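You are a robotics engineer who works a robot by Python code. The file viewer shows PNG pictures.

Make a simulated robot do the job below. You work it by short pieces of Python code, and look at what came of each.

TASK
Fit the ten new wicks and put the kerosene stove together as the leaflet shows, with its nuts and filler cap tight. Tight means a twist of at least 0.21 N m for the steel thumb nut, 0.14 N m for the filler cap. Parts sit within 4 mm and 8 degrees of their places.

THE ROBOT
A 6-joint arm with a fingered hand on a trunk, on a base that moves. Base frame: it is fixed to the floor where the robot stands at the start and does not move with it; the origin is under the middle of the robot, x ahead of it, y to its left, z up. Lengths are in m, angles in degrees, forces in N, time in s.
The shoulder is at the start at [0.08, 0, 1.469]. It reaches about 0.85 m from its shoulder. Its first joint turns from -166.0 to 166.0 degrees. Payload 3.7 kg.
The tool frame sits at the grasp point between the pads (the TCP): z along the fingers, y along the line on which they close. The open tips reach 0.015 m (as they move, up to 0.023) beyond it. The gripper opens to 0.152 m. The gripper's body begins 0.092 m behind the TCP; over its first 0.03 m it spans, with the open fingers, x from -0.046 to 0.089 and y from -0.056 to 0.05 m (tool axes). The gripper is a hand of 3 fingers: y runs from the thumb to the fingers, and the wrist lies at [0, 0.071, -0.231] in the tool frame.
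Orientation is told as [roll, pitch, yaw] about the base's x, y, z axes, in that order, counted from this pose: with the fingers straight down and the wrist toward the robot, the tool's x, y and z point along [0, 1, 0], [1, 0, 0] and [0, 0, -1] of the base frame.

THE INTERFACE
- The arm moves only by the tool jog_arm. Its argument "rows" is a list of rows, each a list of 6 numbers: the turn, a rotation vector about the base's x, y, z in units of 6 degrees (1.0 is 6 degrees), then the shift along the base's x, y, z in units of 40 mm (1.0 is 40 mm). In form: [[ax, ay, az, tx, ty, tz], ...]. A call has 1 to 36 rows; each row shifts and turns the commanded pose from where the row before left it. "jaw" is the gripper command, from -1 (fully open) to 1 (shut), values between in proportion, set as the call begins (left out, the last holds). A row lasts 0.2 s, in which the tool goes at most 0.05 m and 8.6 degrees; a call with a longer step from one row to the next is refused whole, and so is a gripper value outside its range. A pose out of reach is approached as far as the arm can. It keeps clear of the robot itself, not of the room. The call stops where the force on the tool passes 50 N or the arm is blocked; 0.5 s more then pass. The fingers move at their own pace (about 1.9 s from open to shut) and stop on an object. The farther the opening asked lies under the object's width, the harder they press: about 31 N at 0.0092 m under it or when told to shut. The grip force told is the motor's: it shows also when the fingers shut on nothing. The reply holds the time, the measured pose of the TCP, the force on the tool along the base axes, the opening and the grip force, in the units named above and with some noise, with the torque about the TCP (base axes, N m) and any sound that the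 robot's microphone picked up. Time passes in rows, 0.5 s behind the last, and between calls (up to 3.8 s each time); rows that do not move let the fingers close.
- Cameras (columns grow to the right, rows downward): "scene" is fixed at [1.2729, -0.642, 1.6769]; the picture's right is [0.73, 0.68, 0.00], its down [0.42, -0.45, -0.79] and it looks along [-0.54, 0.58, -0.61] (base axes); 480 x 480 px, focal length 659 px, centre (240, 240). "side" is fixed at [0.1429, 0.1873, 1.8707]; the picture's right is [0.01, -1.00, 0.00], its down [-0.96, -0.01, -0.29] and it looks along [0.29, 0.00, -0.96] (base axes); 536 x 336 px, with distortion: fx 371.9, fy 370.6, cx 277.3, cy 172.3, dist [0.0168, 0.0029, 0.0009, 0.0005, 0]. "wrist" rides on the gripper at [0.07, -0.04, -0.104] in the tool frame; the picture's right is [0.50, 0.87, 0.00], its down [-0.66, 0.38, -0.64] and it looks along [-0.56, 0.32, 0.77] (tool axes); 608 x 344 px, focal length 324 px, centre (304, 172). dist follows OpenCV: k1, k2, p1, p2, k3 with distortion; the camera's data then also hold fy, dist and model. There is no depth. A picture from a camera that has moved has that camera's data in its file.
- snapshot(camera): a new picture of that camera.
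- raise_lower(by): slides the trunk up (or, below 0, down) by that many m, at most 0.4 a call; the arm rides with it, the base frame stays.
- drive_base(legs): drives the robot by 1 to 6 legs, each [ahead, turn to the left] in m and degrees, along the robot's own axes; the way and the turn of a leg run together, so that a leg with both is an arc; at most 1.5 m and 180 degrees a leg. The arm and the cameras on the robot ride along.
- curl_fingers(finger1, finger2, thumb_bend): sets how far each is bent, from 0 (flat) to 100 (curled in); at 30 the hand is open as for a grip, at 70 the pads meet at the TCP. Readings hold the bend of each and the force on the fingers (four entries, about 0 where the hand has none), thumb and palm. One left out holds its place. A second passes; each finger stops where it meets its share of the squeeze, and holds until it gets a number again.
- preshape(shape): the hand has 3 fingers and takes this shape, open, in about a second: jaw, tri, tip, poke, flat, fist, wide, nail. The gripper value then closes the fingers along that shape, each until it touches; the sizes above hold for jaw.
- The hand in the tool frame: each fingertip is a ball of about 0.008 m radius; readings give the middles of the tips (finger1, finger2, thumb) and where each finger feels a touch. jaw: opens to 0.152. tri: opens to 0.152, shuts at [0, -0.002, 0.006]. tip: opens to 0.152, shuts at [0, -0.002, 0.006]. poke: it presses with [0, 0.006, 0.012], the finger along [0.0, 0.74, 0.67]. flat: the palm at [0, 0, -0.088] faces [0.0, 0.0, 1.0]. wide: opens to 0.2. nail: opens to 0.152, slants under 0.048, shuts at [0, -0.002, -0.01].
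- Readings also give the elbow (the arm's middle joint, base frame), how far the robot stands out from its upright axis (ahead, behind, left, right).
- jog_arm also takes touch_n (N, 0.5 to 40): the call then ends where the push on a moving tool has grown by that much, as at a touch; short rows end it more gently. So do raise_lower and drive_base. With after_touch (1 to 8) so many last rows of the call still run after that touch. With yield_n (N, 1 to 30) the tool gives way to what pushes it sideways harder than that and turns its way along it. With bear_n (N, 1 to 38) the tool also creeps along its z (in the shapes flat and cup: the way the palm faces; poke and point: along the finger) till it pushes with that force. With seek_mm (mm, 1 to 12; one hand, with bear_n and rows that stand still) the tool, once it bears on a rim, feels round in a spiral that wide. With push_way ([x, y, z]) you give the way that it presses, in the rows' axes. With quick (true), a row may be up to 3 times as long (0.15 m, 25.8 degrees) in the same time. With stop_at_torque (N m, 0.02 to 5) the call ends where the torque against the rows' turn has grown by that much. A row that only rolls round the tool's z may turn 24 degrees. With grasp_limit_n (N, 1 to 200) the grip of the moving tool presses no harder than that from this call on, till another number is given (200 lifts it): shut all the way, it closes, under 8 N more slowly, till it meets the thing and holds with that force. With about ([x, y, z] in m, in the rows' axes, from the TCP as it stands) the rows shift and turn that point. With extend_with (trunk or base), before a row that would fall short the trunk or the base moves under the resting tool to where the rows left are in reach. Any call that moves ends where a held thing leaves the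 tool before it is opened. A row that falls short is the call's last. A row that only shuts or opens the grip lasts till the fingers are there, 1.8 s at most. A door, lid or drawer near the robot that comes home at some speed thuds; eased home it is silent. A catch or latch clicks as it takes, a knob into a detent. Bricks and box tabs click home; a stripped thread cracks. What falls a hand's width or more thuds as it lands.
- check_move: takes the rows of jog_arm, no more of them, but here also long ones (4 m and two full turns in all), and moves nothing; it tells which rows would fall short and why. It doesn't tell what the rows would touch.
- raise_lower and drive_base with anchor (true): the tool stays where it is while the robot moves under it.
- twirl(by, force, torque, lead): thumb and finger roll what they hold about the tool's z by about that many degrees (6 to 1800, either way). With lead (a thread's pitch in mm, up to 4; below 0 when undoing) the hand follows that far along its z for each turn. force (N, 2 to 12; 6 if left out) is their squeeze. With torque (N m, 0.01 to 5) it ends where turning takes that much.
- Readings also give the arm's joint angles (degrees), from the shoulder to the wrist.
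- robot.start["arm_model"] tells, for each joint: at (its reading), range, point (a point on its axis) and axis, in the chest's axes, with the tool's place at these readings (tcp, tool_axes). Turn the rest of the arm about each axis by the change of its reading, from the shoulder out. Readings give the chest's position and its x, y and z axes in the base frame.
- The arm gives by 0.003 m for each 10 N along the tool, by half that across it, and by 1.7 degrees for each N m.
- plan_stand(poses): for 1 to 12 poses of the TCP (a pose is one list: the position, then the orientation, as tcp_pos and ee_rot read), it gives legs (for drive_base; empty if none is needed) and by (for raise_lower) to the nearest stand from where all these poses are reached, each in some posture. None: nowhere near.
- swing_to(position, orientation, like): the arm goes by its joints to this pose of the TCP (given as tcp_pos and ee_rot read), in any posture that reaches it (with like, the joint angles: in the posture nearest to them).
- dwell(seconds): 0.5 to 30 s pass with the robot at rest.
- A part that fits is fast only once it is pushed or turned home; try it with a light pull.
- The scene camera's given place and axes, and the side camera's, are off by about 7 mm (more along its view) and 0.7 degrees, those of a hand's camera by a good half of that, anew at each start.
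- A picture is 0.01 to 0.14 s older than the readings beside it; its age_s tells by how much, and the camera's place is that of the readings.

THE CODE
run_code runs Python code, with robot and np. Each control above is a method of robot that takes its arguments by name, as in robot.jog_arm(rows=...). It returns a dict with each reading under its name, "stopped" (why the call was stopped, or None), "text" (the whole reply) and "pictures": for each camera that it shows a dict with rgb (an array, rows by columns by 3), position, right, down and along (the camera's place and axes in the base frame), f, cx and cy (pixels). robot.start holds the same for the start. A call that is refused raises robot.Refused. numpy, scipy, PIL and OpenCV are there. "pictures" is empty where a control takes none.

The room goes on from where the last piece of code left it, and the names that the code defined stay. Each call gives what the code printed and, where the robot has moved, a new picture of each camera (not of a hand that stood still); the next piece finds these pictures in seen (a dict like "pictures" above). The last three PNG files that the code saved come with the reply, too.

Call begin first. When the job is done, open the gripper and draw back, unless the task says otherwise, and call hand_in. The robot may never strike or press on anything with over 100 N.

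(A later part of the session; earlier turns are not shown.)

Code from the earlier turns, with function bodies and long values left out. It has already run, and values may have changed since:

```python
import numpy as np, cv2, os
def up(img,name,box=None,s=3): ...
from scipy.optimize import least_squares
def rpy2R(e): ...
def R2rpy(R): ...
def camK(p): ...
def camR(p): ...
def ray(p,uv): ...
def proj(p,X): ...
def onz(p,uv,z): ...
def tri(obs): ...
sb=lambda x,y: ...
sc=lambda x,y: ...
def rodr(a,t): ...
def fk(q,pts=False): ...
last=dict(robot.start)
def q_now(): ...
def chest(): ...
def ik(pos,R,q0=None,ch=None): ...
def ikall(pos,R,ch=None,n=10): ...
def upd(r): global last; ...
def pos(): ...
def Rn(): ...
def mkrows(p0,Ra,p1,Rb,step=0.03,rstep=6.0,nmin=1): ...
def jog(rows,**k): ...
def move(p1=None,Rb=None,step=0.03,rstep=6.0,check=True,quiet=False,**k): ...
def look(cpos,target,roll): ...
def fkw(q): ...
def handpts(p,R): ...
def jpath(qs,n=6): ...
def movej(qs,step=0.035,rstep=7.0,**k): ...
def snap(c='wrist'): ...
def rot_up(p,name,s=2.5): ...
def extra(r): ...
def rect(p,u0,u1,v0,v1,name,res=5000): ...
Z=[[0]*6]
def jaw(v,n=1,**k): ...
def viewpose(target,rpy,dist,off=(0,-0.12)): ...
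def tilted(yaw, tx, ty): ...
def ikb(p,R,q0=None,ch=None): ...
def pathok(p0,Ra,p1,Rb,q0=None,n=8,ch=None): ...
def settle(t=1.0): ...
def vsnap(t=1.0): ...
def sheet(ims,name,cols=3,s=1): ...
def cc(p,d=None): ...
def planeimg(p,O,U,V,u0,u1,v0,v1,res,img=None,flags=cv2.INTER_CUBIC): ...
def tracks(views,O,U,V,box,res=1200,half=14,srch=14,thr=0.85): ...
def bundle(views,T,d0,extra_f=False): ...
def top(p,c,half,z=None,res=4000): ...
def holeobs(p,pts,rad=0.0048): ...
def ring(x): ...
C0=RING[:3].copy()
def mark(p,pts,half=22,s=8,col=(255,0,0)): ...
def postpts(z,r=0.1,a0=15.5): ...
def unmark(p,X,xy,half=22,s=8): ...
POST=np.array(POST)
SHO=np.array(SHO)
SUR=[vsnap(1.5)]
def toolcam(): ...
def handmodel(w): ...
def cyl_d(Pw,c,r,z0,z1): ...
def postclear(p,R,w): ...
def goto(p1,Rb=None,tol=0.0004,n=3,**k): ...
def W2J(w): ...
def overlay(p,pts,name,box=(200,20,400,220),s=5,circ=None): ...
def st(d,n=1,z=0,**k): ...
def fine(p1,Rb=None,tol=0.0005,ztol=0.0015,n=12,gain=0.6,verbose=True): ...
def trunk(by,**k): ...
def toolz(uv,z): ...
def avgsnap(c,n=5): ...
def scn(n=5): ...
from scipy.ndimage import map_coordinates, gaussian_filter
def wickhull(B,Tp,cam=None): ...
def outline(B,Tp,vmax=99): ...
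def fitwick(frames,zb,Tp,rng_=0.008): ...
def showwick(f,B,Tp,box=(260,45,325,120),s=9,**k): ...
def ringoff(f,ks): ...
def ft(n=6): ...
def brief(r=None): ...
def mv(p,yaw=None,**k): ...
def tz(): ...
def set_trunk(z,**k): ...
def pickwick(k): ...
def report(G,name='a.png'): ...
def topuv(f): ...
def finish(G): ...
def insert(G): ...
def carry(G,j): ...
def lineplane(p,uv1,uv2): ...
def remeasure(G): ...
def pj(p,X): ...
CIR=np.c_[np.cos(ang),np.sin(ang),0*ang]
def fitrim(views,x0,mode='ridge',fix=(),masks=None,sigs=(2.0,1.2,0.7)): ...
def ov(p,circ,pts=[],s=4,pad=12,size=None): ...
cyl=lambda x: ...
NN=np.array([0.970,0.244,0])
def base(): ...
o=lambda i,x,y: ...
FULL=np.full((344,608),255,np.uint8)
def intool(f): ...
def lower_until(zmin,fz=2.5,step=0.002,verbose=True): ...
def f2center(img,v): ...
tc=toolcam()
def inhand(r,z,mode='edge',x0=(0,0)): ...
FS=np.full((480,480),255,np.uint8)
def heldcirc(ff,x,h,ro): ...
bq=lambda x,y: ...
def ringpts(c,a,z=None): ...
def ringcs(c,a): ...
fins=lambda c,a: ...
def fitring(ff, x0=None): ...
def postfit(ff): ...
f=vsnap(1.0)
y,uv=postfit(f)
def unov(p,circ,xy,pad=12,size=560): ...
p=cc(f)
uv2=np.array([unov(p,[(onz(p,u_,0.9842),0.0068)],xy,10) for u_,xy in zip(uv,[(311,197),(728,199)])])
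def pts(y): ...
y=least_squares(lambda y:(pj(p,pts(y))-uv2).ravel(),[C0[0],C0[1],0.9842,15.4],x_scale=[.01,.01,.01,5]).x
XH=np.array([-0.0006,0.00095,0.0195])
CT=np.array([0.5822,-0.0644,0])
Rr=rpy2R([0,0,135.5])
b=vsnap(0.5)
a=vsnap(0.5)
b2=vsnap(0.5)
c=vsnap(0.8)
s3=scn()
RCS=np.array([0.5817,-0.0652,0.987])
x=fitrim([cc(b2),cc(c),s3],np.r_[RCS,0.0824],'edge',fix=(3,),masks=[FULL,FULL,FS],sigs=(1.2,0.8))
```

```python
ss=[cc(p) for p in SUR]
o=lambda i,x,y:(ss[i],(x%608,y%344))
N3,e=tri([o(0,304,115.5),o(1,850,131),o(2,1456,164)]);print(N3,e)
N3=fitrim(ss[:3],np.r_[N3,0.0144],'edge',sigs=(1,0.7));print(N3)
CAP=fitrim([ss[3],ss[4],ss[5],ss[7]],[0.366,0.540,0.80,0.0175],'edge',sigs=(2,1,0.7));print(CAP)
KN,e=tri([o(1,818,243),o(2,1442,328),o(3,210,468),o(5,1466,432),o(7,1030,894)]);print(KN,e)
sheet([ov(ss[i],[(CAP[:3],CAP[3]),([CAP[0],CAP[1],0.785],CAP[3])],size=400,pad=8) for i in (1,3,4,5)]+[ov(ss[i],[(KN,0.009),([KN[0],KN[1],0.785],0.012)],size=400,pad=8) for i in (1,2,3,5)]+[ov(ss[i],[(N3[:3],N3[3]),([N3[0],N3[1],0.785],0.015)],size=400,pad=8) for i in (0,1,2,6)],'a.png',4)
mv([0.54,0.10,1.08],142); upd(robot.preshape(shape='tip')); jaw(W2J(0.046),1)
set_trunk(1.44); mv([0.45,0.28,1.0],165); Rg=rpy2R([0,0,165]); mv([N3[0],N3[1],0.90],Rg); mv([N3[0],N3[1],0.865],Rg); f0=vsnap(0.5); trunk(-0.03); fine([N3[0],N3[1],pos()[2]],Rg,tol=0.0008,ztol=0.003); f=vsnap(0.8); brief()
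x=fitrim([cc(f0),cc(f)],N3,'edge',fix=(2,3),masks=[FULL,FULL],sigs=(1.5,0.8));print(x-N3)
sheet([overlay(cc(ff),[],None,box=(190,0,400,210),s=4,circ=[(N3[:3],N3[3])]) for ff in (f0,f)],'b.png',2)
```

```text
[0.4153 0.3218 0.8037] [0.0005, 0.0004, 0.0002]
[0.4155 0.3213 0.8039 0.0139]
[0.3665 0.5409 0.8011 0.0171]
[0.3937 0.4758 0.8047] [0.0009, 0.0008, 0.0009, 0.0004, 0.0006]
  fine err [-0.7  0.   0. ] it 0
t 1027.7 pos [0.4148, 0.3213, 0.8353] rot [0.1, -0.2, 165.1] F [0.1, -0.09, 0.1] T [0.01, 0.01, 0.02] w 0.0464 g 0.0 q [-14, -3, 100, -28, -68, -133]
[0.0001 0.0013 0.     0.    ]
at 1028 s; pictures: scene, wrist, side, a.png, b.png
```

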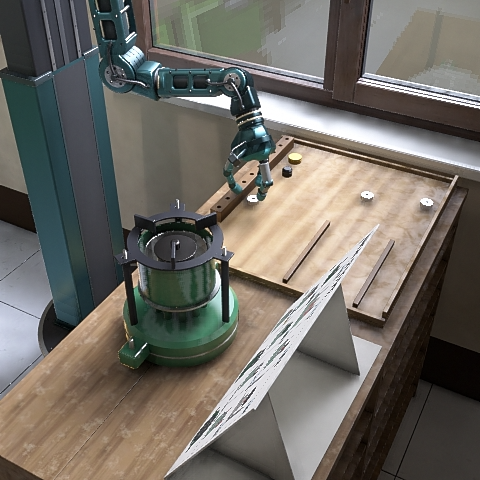

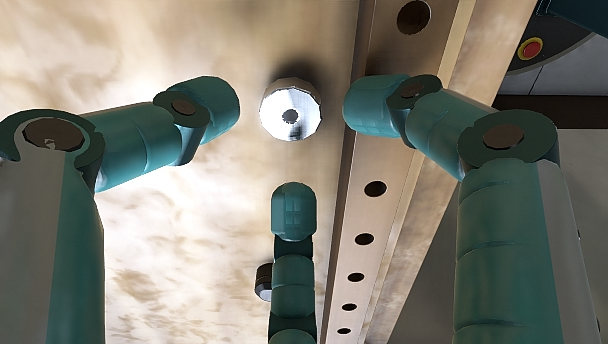

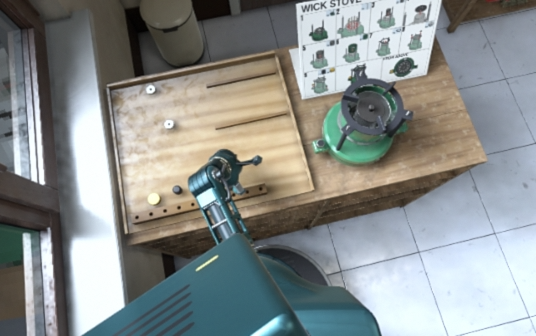

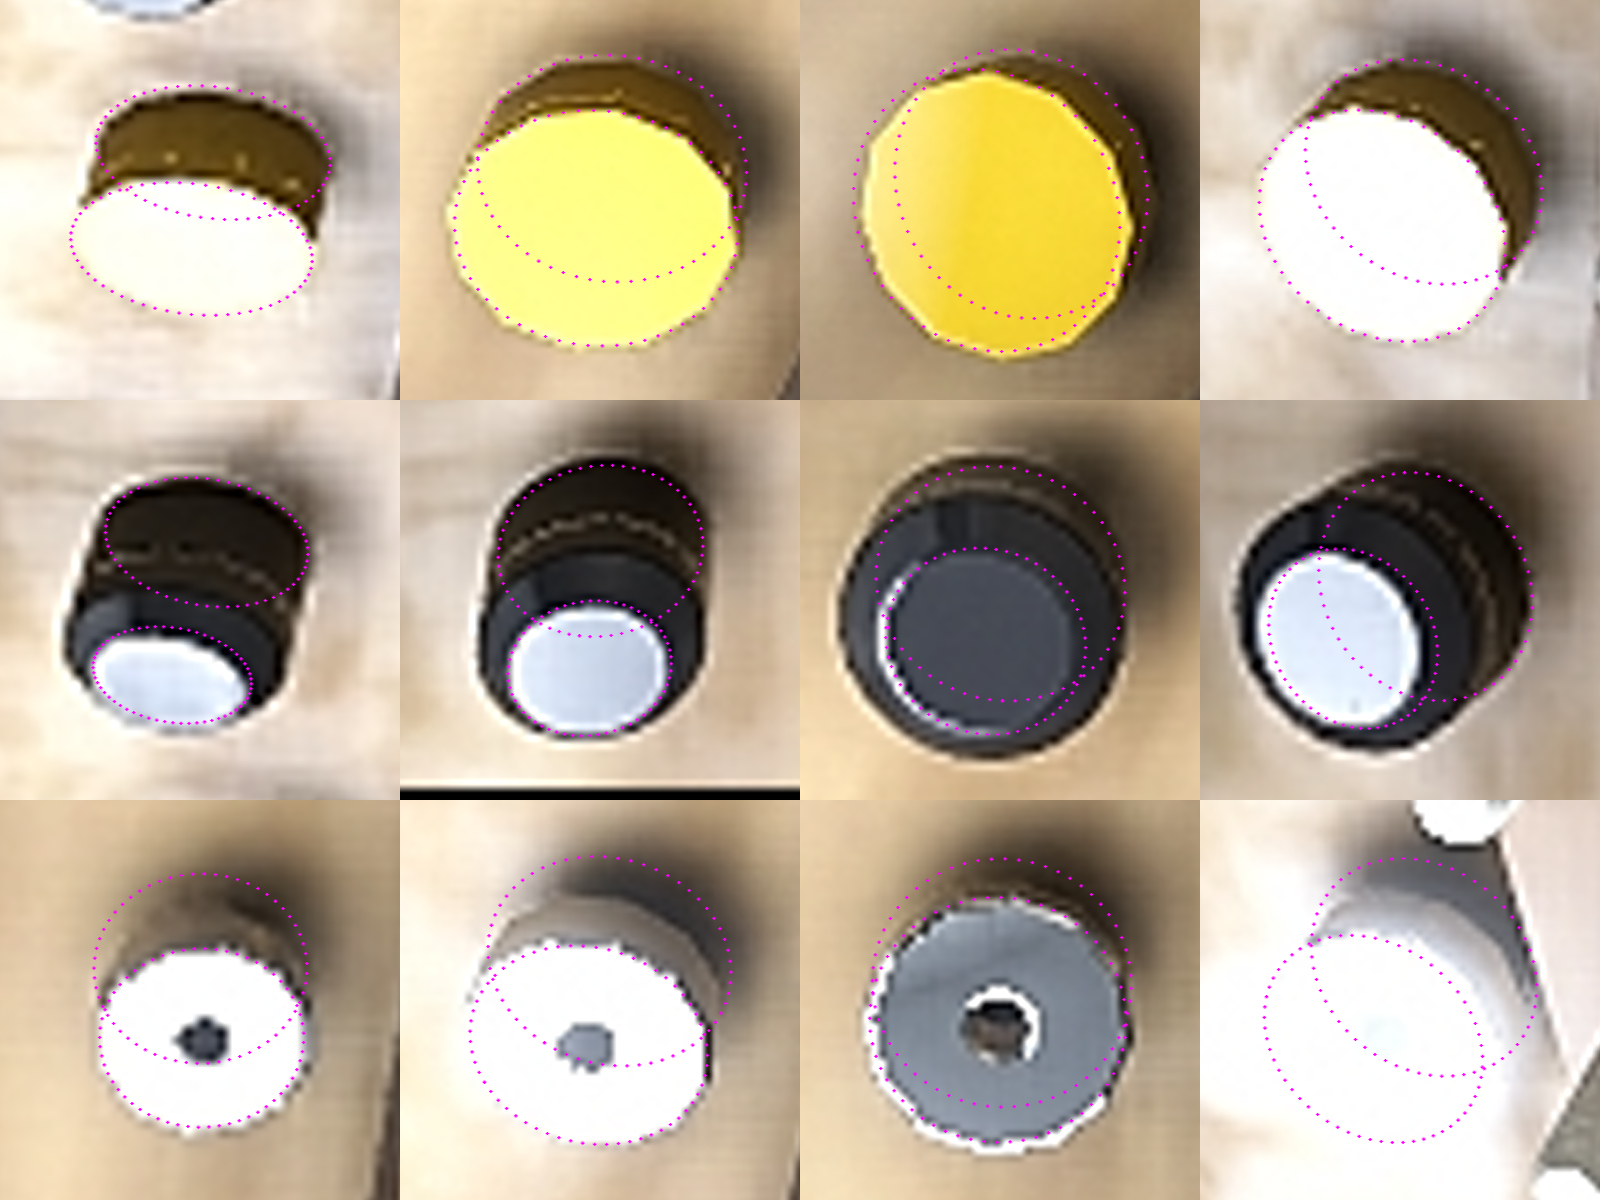

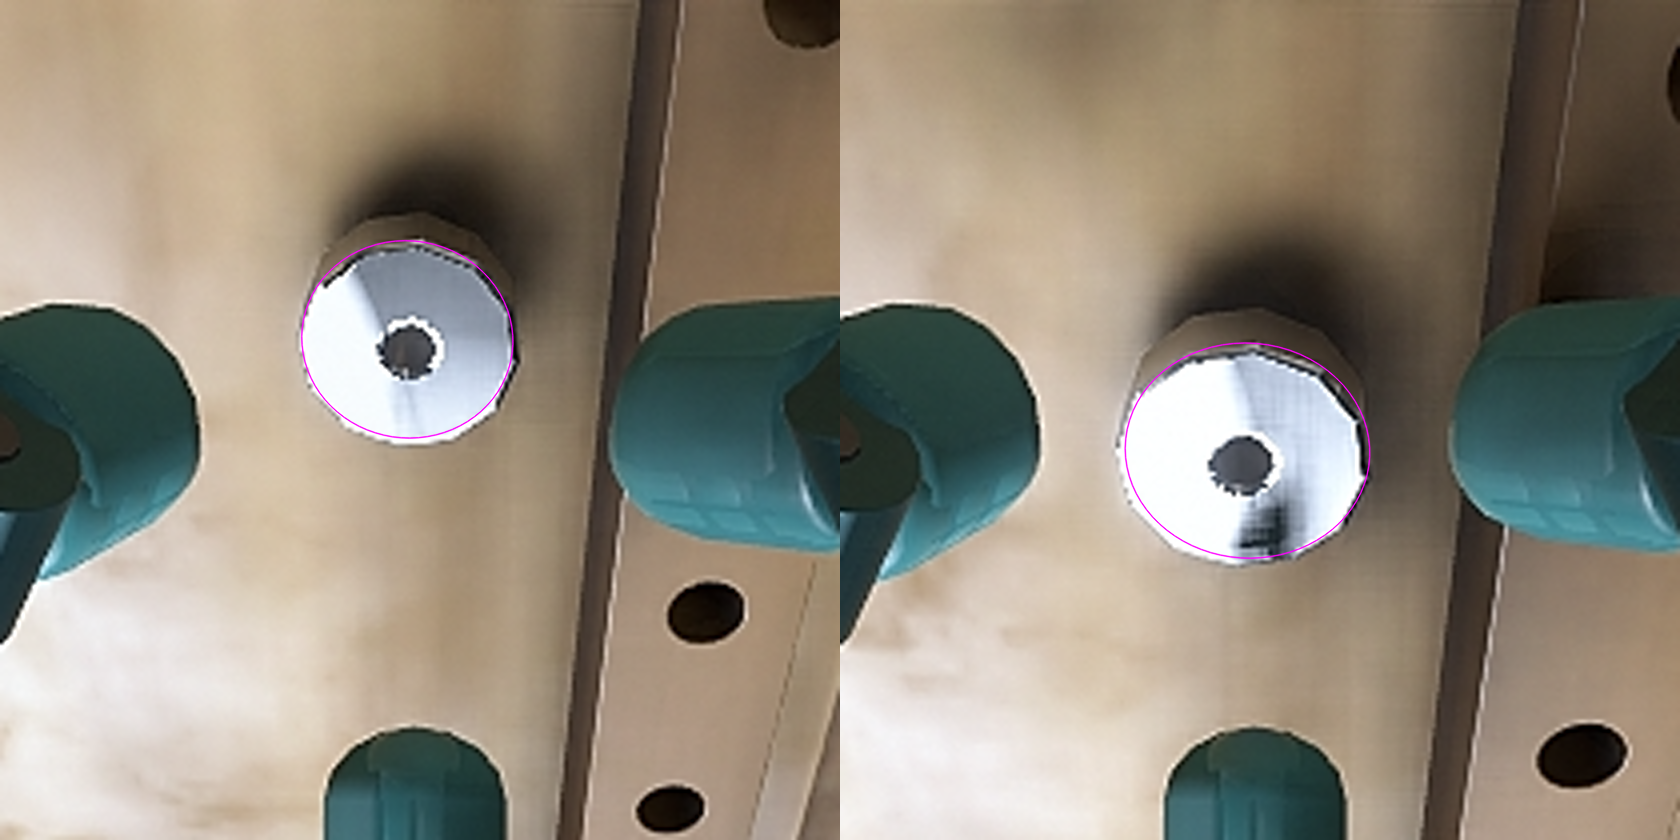

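```python
N3[1]+=0.001
jaw(1,2,grasp_limit_n=10)
trunk(0.826-pos()[2]); lower_until(0.808,fz=2.0,step=0.0015); print(last['fingertips'])
p0=pos().copy()
r=jog([np.r_[0,0,0,NN*0.004/0.04]]*8,bear_n=3); brief(); print(pos()-p0)
trunk(0.03); jaw(W2J(0.046),1); f=vsnap(0.8)
g_=N3.copy(); g_[:2]=pos()[:2]
x=fitrim([cc(f)],g_,'edge',fix=(2,3),masks=[FULL],sigs=(3,1.5,0.8));print(x,x-N3)
overlay(cc(f),[],'b.png',box=(170,0,420,210),s=4,circ=[(x[:3],x[3])]);
```

```text
[0.4155 0.3221 0.8237] [-0.1  -0.17 -0.35] [0.0, 0.01, -0.02]
    [0.4157 0.321  0.8226] [ 0.21 -0.49 -0.05] [-0.04, 0.04, 0.02]
    [0.4153 0.321  0.821 ] [ 0.39  0.15 -0.42] [0.01, -0.02, -0.01]
    [0.4143 0.3218 0.8195] [-0.22  0.04  1.12] [0.01, 0.03, 0.04]
    [0.4143 0.3221 0.8193] [-0.68 -0.05  4.25] [-0.02, 0.03, 0.0]
[[0.0073, 0.0037, 0.0058], [-0.0065, 0.0032, 0.007], [-0.0009, -0.0059, 0.0072]]
t 1040.2 pos [0.4472, 0.3282, 0.8191] rot [0.1, -0.4, 164.9] F [0.4, 0.0, -0.1] T [0.0, 0.04, 0.02] w 0.0001 g 9.9 q [-12, 2, 94, -27, -67, -134]
[ 0.0329  0.0061 -0.0002]
[0.4197 0.3257 0.8039 0.0139] [0.0041 0.0034 0.     0.    ]
at 1043 s; pictures: scene, wrist, side, b.png
```

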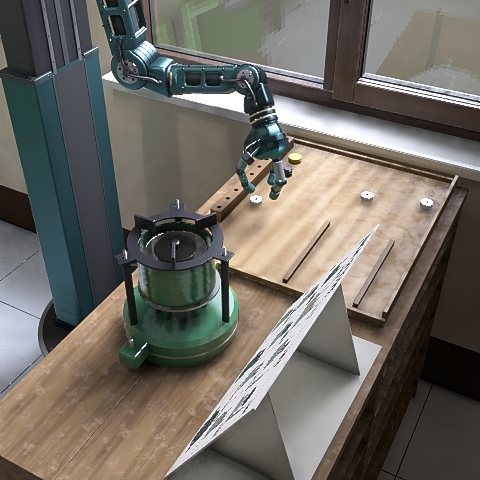

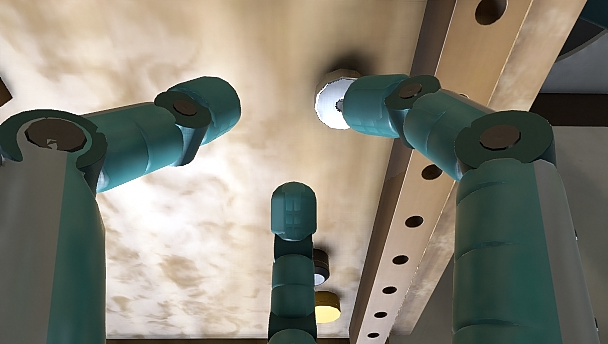

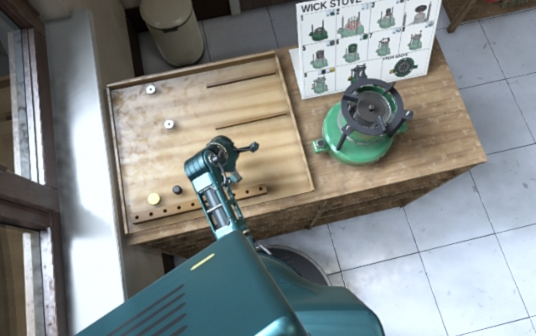

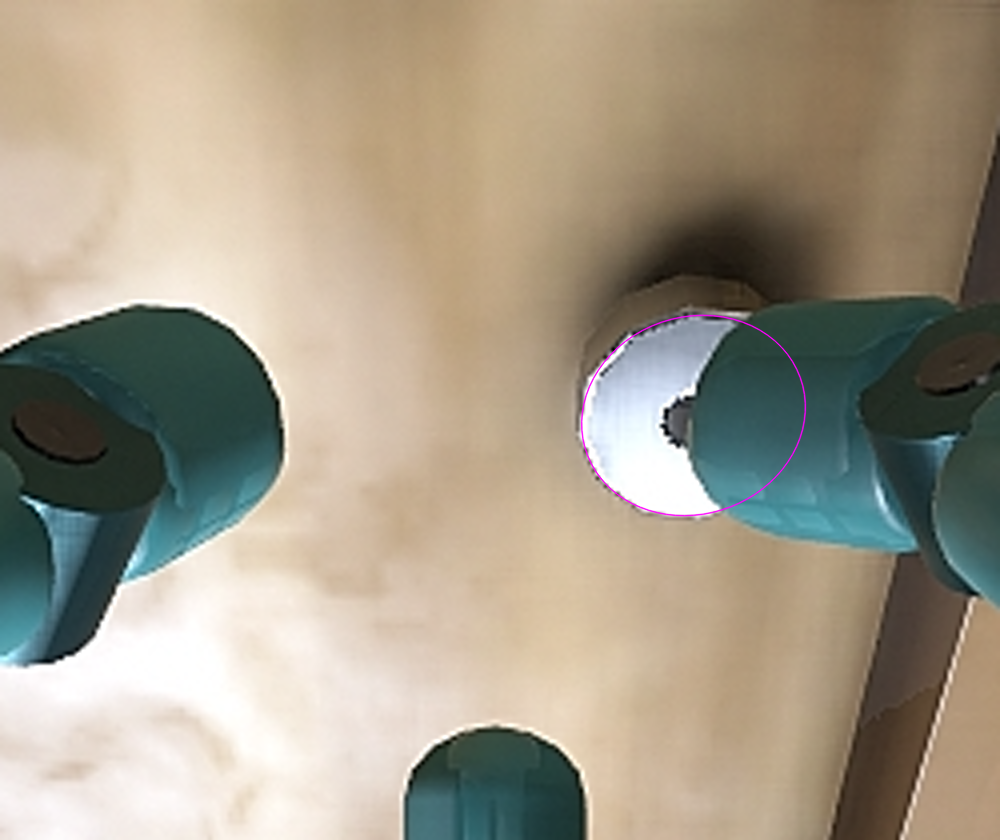

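```python
N3=x.copy(); Rg=rpy2R([0,0,186]); jaw(W2J(0.040),1)
mv([N3[0],N3[1],0.845],Rg); trunk(-0.012); fine([N3[0],N3[1],pos()[2]],Rg,tol=0.0008,ztol=0.003); f=vsnap(0.8)
x=fitrim([cc(f)],np.r_[N3[:2],0.8045,0.0143],'edge',fix=(2,3),masks=[FULL],sigs=(2,1,0.7));print(x-N3); assert np.linalg.norm((x-N3)[:2])<0.004
fine([x[0],x[1],pos()[2]],Rg,tol=0.0006,ztol=0.003)
trunk(0.814-pos()[2],touch_n=3); hit=lower_until(0.8065,fz=1.2,step=0.002); a=vsnap(0.5); brief()
jaw(1,3,grasp_limit_n=10); brief(); print(last['fingertips'],last['finger forces'],last.get('touch')); zg=pos()[2]; b=vsnap(0.5)
trunk(0.04); c=vsnap(0.8); brief(); print(last['fingertips'],last['finger forces'],last.get('touch')); s3=scn()
ims=[]
for ff in (a,b,c):
    x=fitrim([intool(ff)],[0,0,0.002,0.0143],'edge',fix=(3,),masks=[FULL],sigs=(2,1));print(x)
    ims.append(overlay(intool(ff),[],None,box=(220,70,370,220),s=4,circ=[(x[:3],x[3])]))
sheet(ims,'a.png',3); u_,v_=proj(s3,pos())[0].astype(int); overlay(s3,[],'b.png',box=(u_-30,v_-30,u_+30,v_+30),s=12);
```

```text
fine err [-0.7 -0.1  0. ] it 1
[ 0.002  -0.0022  0.0006  0.0004]
  fine err [-0.  -0.5  0. ] it 2
    [0.422  0.3243 0.8126] [1.7  0.03 0.97] [-0.11, 0.06, 0.12]
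    [0.4229 0.3249 0.812 ] [2.06 1.18 1.32] [-0.09, 0.06, 0.06]
t 1054.0 pos [0.423, 0.325, 0.8119] rot [0.2, 0.0, -173.8] F [3.08, 1.31, 2.04] T [-0.13, 0.1, 0.07] w 0.0391 g 0.1 q [-9, -4, 101, -13, -58, -160]
t 1055.5 pos [0.4227, 0.3247, 0.8099] rot [0.0, 0.1, -173.8] F [0.51, 0.04, 0.82] T [0.02, 0.01, 0.01] w 0.0224 g 8.2 q [-9, -4, 100, -13, -58, -160]
[[0.0157, 0.0083, 0.0058], [-0.0193, 0.0114, 0.0069], [0.0001, -0.0189, 0.0063]] [5.8, 7.5, 0.1, 0.0, 6.7, 0.0] [[0.0102, 0.0082, 0.0074], [-0.0136, 0.0077, 0.0068], [-0.002, -0.0129, 0.0075]]
t 1057.9 pos [0.4229, 0.3251, 0.8501] rot [0.0, 0.1, -173.8] F [-0.09, 0.15, -0.54] T [-0.01, -0.01, -0.02] w 0.0221 g 9.5 q [-9, -4, 102, -13, -59, -160]
[[0.0157, 0.0083, 0.0058], [-0.0187, 0.0114, 0.0066], [0.0001, -0.0189, 0.0063]] [8.1, 10.2, 0.0, 0.0, 8.6, 0.0] [[0.0114, 0.0084, 0.0061], [-0.0142, 0.0083, 0.0066], [-0.0008, -0.0133, 0.007]]
[-0.0041  0.0016  0.0122  0.0143]
[-0.0057  0.0027  0.0133  0.0143]
[-0.0059  0.0029  0.0139  0.0143]
at 1058 s; pictures: scene, wrist, side, a.png, b.png
```

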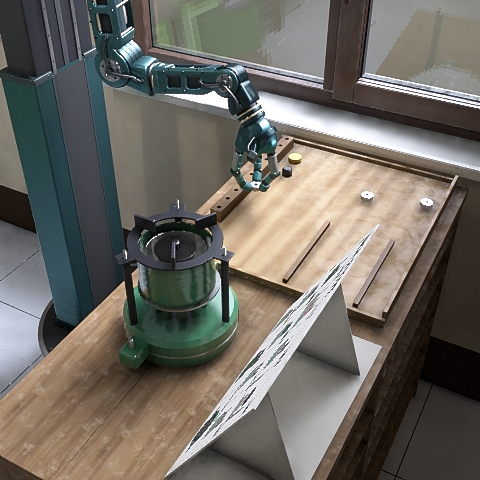

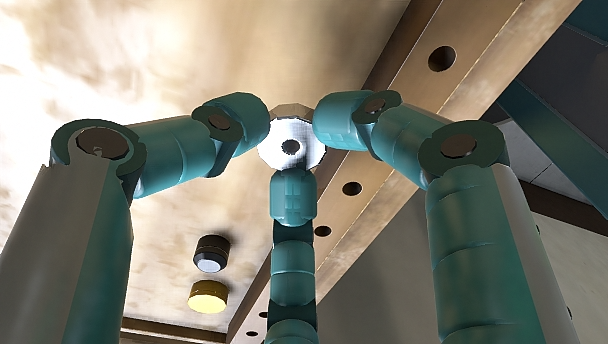

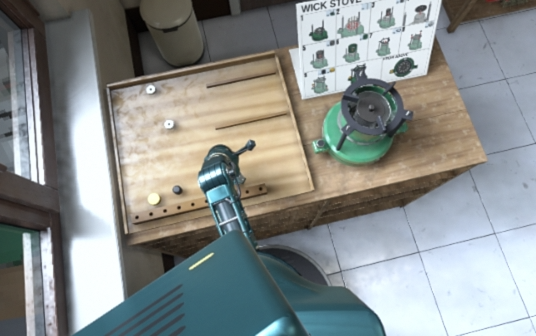

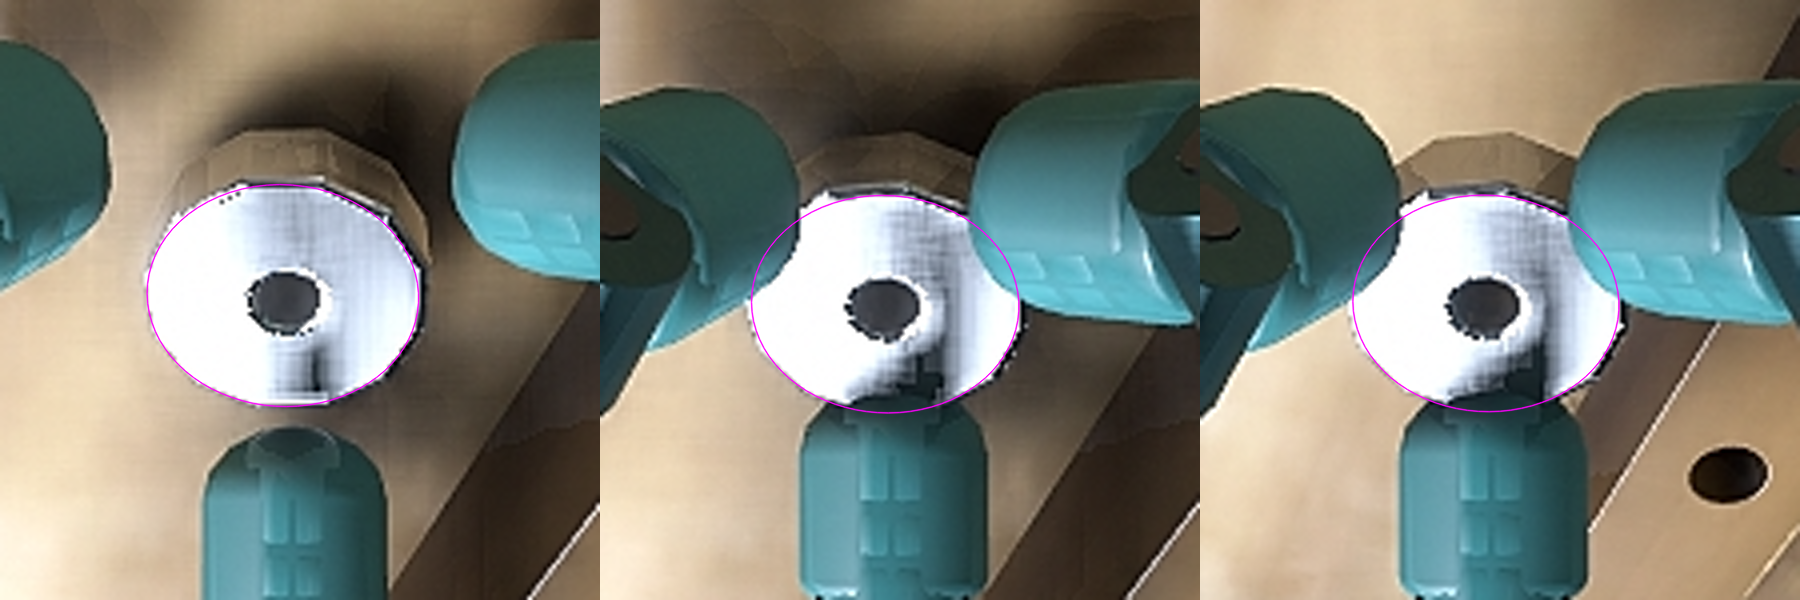

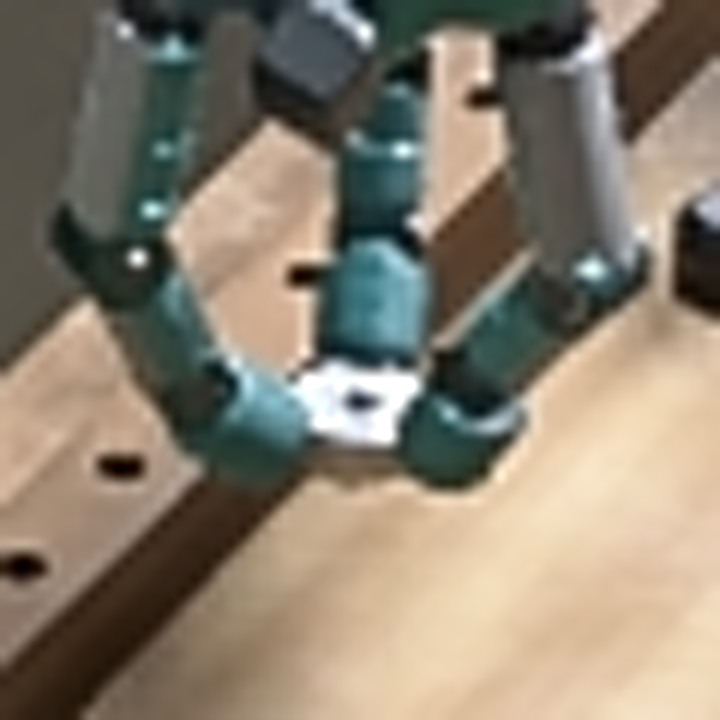

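```python
mv([0.52,0.33,0.85],170,step=0.015); trunk(0.816-pos()[2]); lower_until(0.802,fz=1.2,step=0.0015); zt=pos()[2]
jaw(W2J(0.042),2); f0=vsnap(0.5)
trunk(0.8045-pos()[2],touch_n=3); f=vsnap(0.8); brief()
def nutuv(ff,guess=(292,150)):
    g=ff['rgb'].astype(float).mean(2); best=None
    S=gaussian_filter(g,7)-gaussian_filter(g,3); u0,v0=int(guess[0]),int(guess[1]); sub=S[v0-22:v0+23,u0-22:u0+23]; v,u=np.unravel_index(sub.argmax(),sub.shape); return np.array([u+u0-22,v+v0-22])
sheet([overlay(intool(ff),[],None,box=(220,70,370,220),s=4) for ff in (f0,f)],'a.png',2)
for ff in (f0,f):
    uv=nutuv(ff); print(uv,toolz(uv,ff['tcp'][2]-0.8045))
```

```text
[0.5198 0.3297 0.8122] [-0.12 -0.34  0.29] [0.02, -0.02, 0.01]
    [0.5196 0.329  0.8118] [-0.06 -0.2   0.32] [-0.01, -0.02, -0.02]
    [0.5185 0.3287 0.8095] [0.13 0.07 0.68] [-0.01, -0.05, 0.01]
    [0.5202 0.3286 0.8104] [-0.2  -0.55  2.77] [-0.01, 0.03, 0.01]
t 1071.4 pos [0.5191, 0.3288, 0.8034] rot [-0.2, 0.1, 170.1] F [-0.16, 0.25, 0.27] T [-0.02, -0.01, 0.02] w 0.0422 g 0.0 q [-6, 13, 80, -22, -58, -144]
[293 147] [0.0004 0.0005 0.0048]
[293 154] [ 0.0013  0.0001 -0.0011]
at 1071 s; pictures: scene, wrist, side, a.png
```

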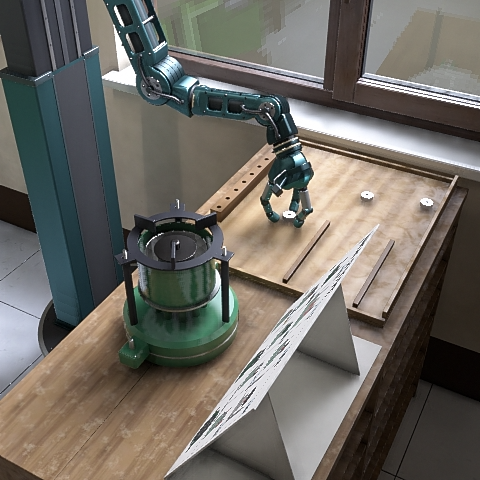

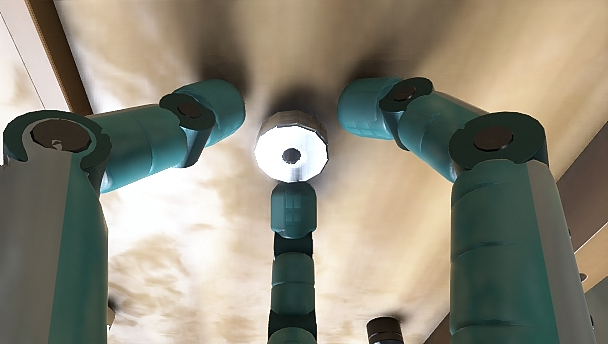

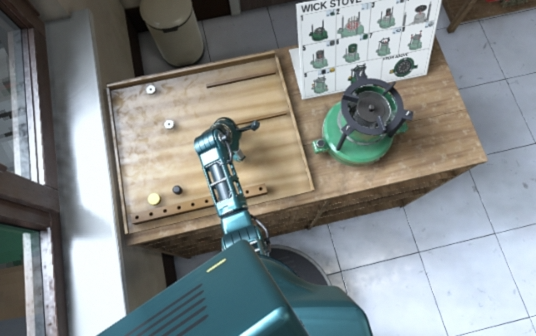

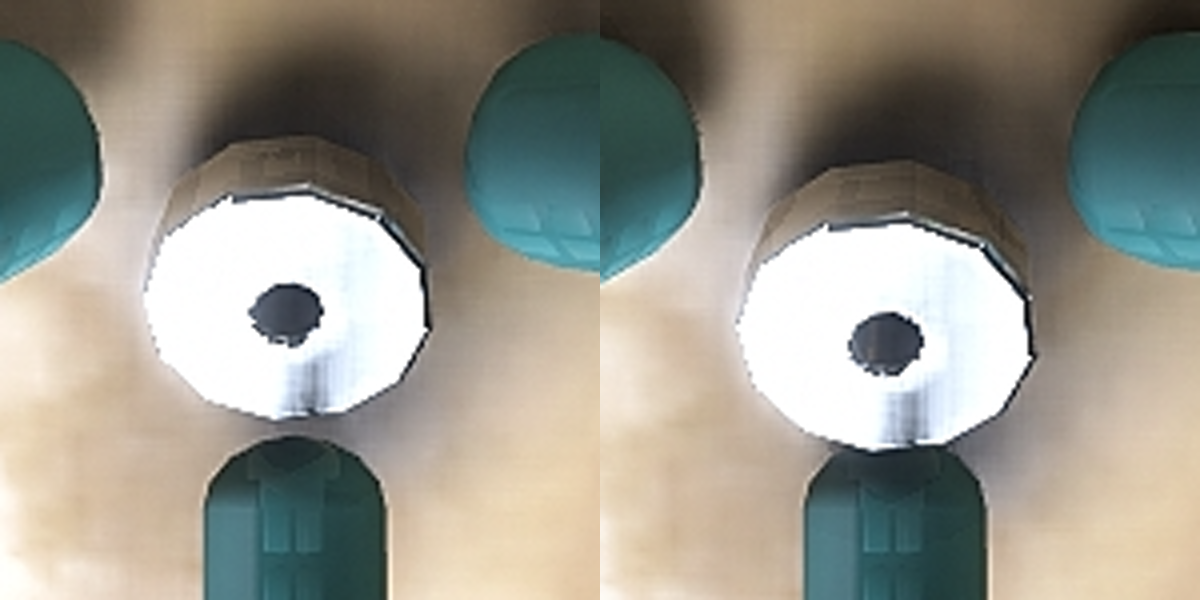

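```python
def darkblob(ff,guess,r=9):
    g=ff['rgb'].astype(float).mean(2); u0,v0=int(guess[0]),int(guess[1]); sub=g[v0-r-4:v0+r+5,u0-r-5:u0+r+6]
    th=(np.percentile(sub,15)+np.percentile(sub,85))/2; n,lab,stt,cen=cv2.connectedComponentsWithStats((sub<th).astype(np.uint8)); i=lab[r+4,r+5]
    return cen[i]+[u0-r-5,v0-r-4],stt[i]
trunk(0.0015); jaw(1,3,grasp_limit_n=12); zg=pos()[2]; brief(); print(last['fingertips'],last['finger forces'],last.get('touch'))
trunk(0.05); c=vsnap(0.5); ZN=zg-0.8045; uv,stt=darkblob(c,nutuv(c)); print(uv,stt,toolz(uv,ZN))
set_trunk(1.47); mv([0.52,0.25,0.98],160); mv([0.51,0.12,1.06],148)
PA=np.r_[(POST[1][:2]+SHO[1][:2])/2,1.002]
Rg=rpy2R([0,0,136]); mv([PA[0],PA[1],1.06],Rg); fine([PA[0],PA[1],1.06],Rg,tol=0.0008); f0=vsnap(0.8); trunk(-0.015); f=vsnap(0.8); brief(); print(last.get('joints allow a turn about the tool\'s z of'))
uv,stt=darkblob(f,nutuv(f)); print(uv,stt,toolz(uv,ZN))
sheet([overlay(cc(ff),[PA],None,box=(230,40,360,190),s=6,circ=[(PA,0.0025),([PA[0],PA[1],0.987],0.0042)]) for ff in (f0,f)],'a.png',2)
for zz in (1.02,):
  for tzz in (1.47,1.42):
    cp,cR=chest(); print(tzz,[(y,round(ikb([PA[0],PA[1],zz],rpy2R([0,0,y]),None,(np.r_[cp[:2],tzz],cR))[1],3)) for y in range(40,150,10)])
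```

```text
t 1073.8 pos [0.5195, 0.3289, 0.8058] rot [-0.2, 0.1, 170.1] F [0.15, 0.04, 0.15] T [0.04, 0.0, 0.01] w 0.0243 g 7.9 q [-6, 13, 80, -22, -59, -144]
[[0.0171, 0.0094, 0.0061], [-0.0179, 0.0103, 0.0066], [0.0003, -0.0196, 0.0056]] [7.1, 8.3, 0.0, 0.1, 7.4, 0.0] [[0.011, 0.0081, 0.0059], [-0.0124, 0.008, 0.0056], [-0.0018, -0.0137, 0.0058]]
[291.3455 152.3955] [  2   7  19  16 220] [0.0001 0.     0.0013]
  fine err [-0.6  0.1  1. ] it 2
t 1085.4 pos [0.5133, 0.0021, 1.0437] rot [-0.1, -0.2, 136.0] F [0.08, 0.35, -0.2] T [0.03, -0.03, 0.04] w 0.0241 g 8.4 q [38, 22, 103, -13, -87, -163]
None
[292.2035 152.2597] [  6   7  19  20 231] [0.0003 0.0003 0.0013]
1.47 [(40, 0.117), (50, 0.031), (60, 0.0), (70, 0.0), (80, 0.0), (90, 0.0), (100, 0.0), (110, 0.0), (120, 0.0), (130, 0.0), (140, 0.0)]
1.42 [(40, 0.264), (50, 0.169), (60, 0.069), (70, 0.0), (80, 0.0), (90, 0.0), (100, 0.0), (110, 0.0), (120, 0.0), (130, 0.0), (140, 0.0)]
at 1085 s; pictures: scene, wrist, side, a.png
```

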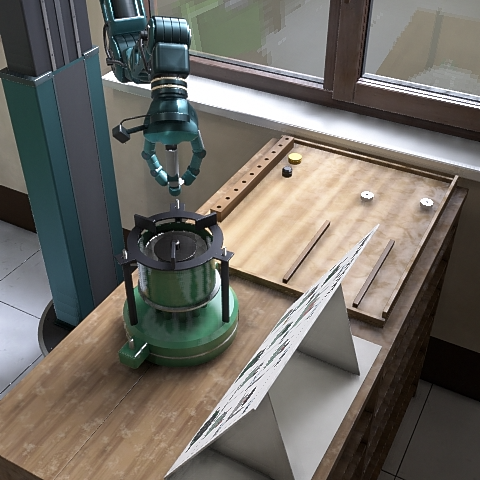

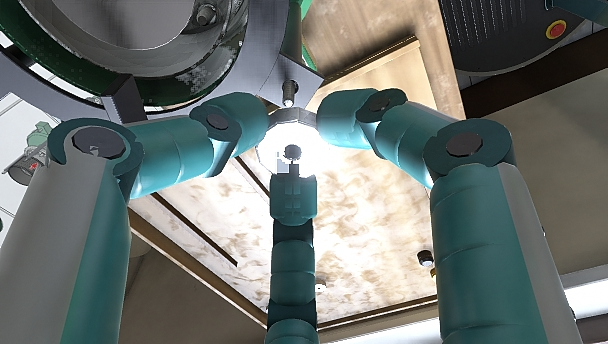

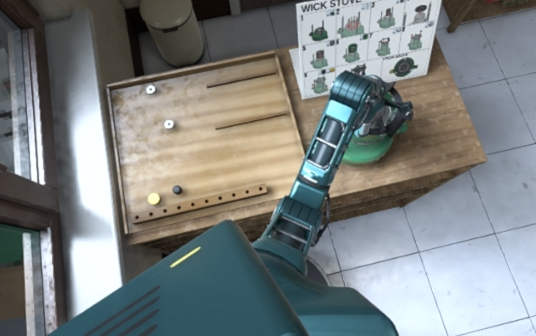

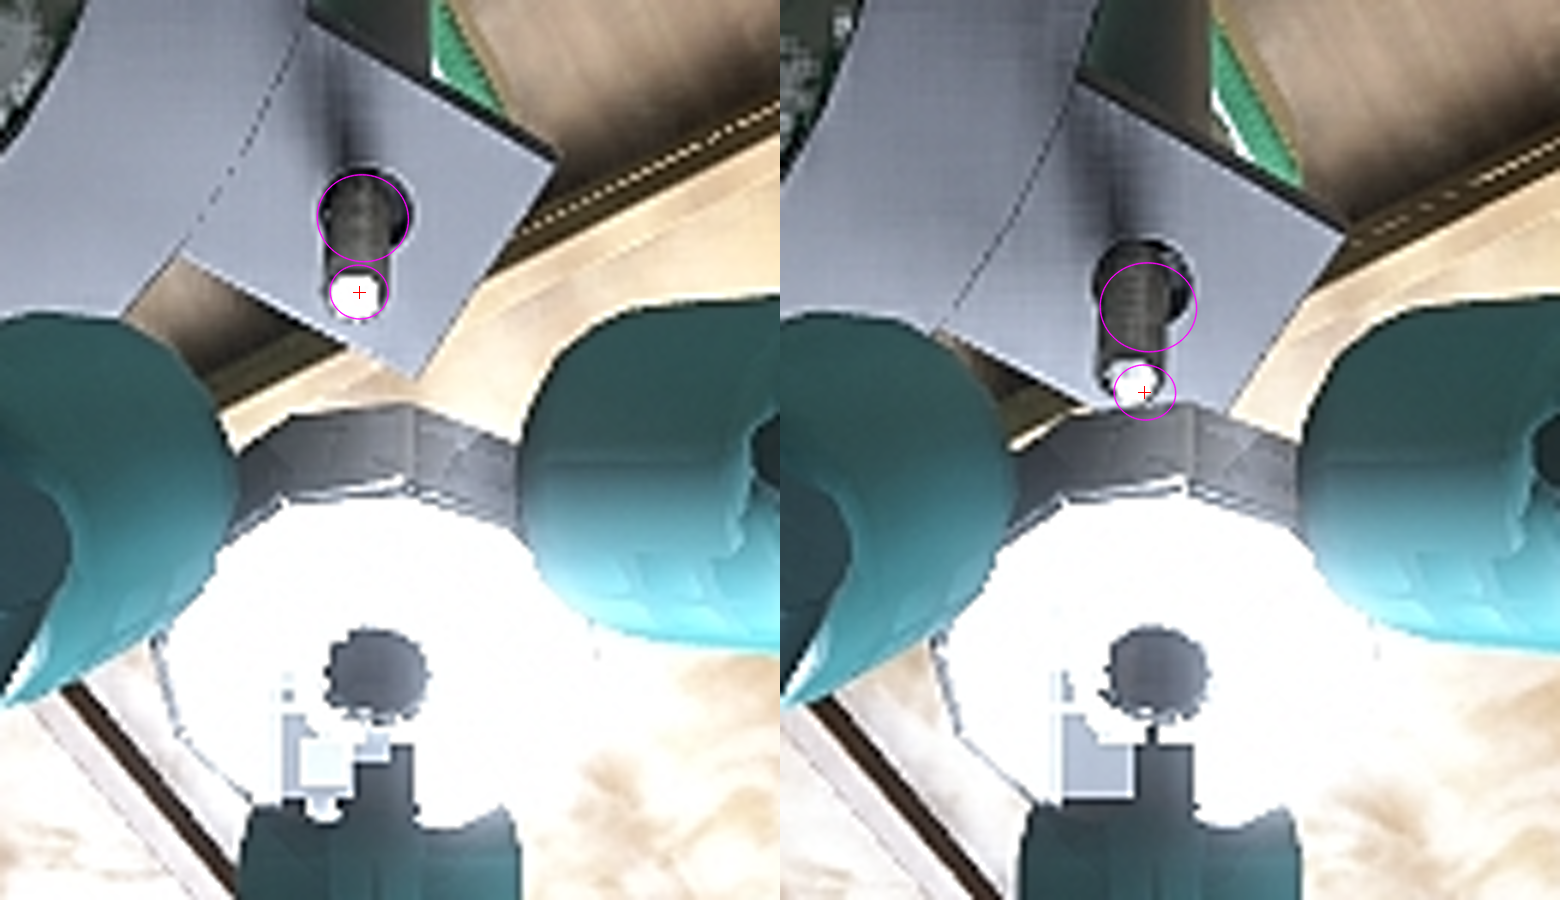

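```python
b0=toolz((230+356/6-.42,40+295/6-.42),f0['tcp'][2]-1.002); b1=toolz((288.6,103.1),f['tcp'][2]-1.002)
w0=f0['tcp']+f0['R']@b0; w1=f['tcp']+f['R']@b1; print(w0,w1)
PAe=(w0+w1)/2; HN=np.array([0.0002,0.0002,0.0205])
trunk(1.030-pos()[2]); fine(np.r_[(PAe-Rn()@HN)[:2],pos()[2]],Rg,tol=0.0005,ztol=0.003)
lower_until(1.004,fz=2.0,step=0.0015); a=vsnap(0.5); s3=scn(); print(last['text'])
sheet([overlay(cc(a),[],None,box=(230,60,360,190),s=6),overlay(s3,[],None,box=(155,180,207,232),s=15)],'a.png',2)
```

```text
[0.516 0.003 1.002] [0.5154 0.0022 1.002 ]
  fine err [ 0.3 -0.3 -0.8] it 7
    [0.5161 0.0032 1.0306] [-0.12  0.09  0.18] [0.01, 0.0, 0.0]
    [0.5163 0.0021 1.0279] [ 0.05 -0.12  0.31] [0.01, 0.01, -0.02]
    [0.5164 0.0038 1.0282] [0.04 0.48 0.22] [0.01, -0.02, -0.03]
    [0.5163 0.004  1.0257] [ 0.   -0.03  0.12] [0.05, -0.02, -0.02]
    [0.5162 0.0038 1.0246] [-0.33  0.35  0.14] [-0.01, -0.01, -0.02]
    [0.5152 0.0041 1.0222] [0.37 0.15 0.12] [0.02, 0.01, -0.05]
    [0.5153 0.0028 1.0233] [0.09 0.2  0.57] [-0.02, -0.02, 0.0]
    [0.5164 0.0027 1.0221] [0.02 0.06 4.45] [0.0, 0.0, 0.0]
time: 1106.0
tcp_pos: [0.5163, 0.0027, 1.0221]
ee_rot: [-0.1, 0.0, 136.0]
contact_force: [-0.4, 0.7, 4.2]
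mean force: [-0.11, 0.34, 4.06]
torque: [-0.02, -0.02, 0.01]
gripper_width: 0.0243
grasp_force: 12.2
shape: tip
bend: [64.0, 64.0, 64.0]
finger forces: [9.8, 13.0, 0.0, 0.0, 10.5, 0.0]
fingertips: [[0.0168, 0.0105, 0.0048], [-0.0179, 0.0103, 0.0066], [0.0003, -0.0196, 0.0056]]
touch: [[0.0118, 0.0079, 0.006], [-0.0131, 0.0079, 0.0058], [-0.0014, -0.0139, 0.006]]
joint angles: [37.5, 22.8, 0.0, 102.4, -13.1, -87.2, -163.1]
elbow: [0.249, 0.1438, 1.1278]
trunk travel left (down, up): [-0.789, 0.051]
robot x, y, heading: [0.0177, 0.1878, 14.4]
stands out: [0.484, 0.268, 0.304, 0.401]
chest position: [0.0224, 0.1904, 1.4314]
chest axes: [[0.9697, 0.2443, 0.0004], [-0.2443, 0.9697, -0.0002], [-0.0005, 0.0001, 1.0]]
at 1106 s; pictures: scene, wrist, side, a.png
```

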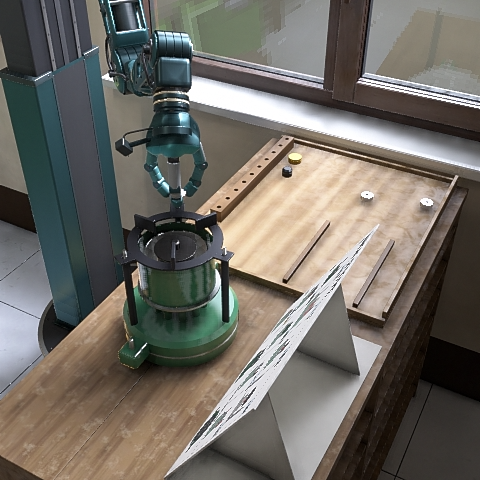

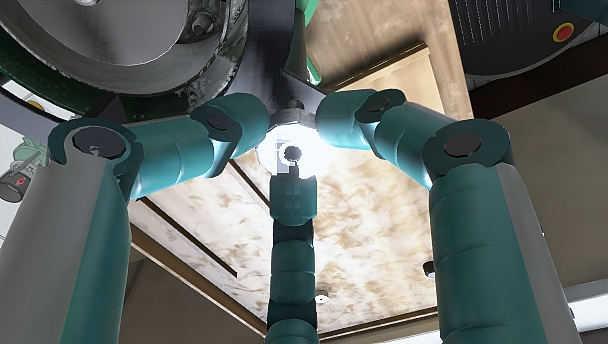

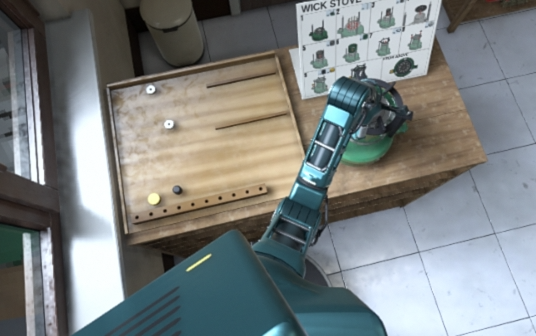

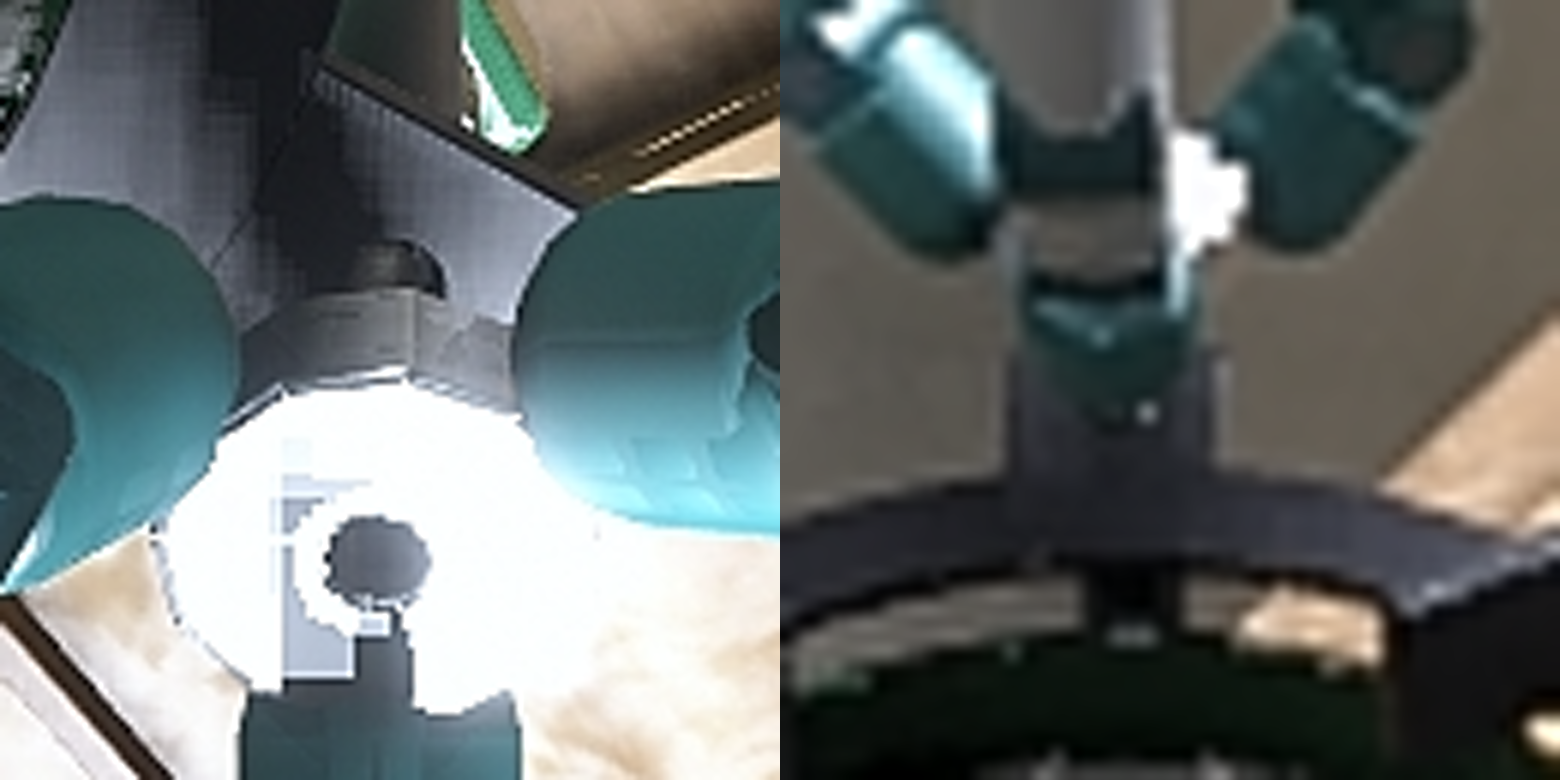

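```python
print(pj(tc,[[0,0,0.035],[0,0,0.0013]]))
r=jog(Z*10,bear_n=5,seek_mm=3); brief(); print(last['finger forces'],last['fingertips']); a=vsnap(0.5); brief()
overlay(cc(a),[],'a.png',box=(230,60,360,190),s=6);
```

```text
[[292.7324 109.1774]
 [291.1536 152.4746]]
t 1111.1 pos [0.5172, 0.0001, 1.009] rot [-0.2, 0.1, 135.9] F [0.0, -0.09, 1.49] T [0.03, -0.02, -0.02] w 0.0238 g 11.9 q [38, 22, 101, -13, -85, -163] the tool went since the first touch: [-0.0001, -0.0021, -0.0119] stopped in row 10: it sank and bears again, or is held from two sides; the commanded pose is now the measured one
[8.5, 12.8, 0.0, 0.0, 10.7, 0.0] [[0.0173, 0.0104, 0.0061], [-0.0179, 0.0103, 0.0066], [0.0003, -0.0196, 0.0056]]
t 1111.6 pos [0.5172, 0.0001, 1.009] rot [-0.2, 0.1, 135.9] F [0.43, 0.37, 1.97] T [0.01, -0.07, -0.02] w 0.024 g 8.5 q [38, 22, 101, -13, -85, -163]
at 1112 s; pictures: scene, wrist, side, a.png
```

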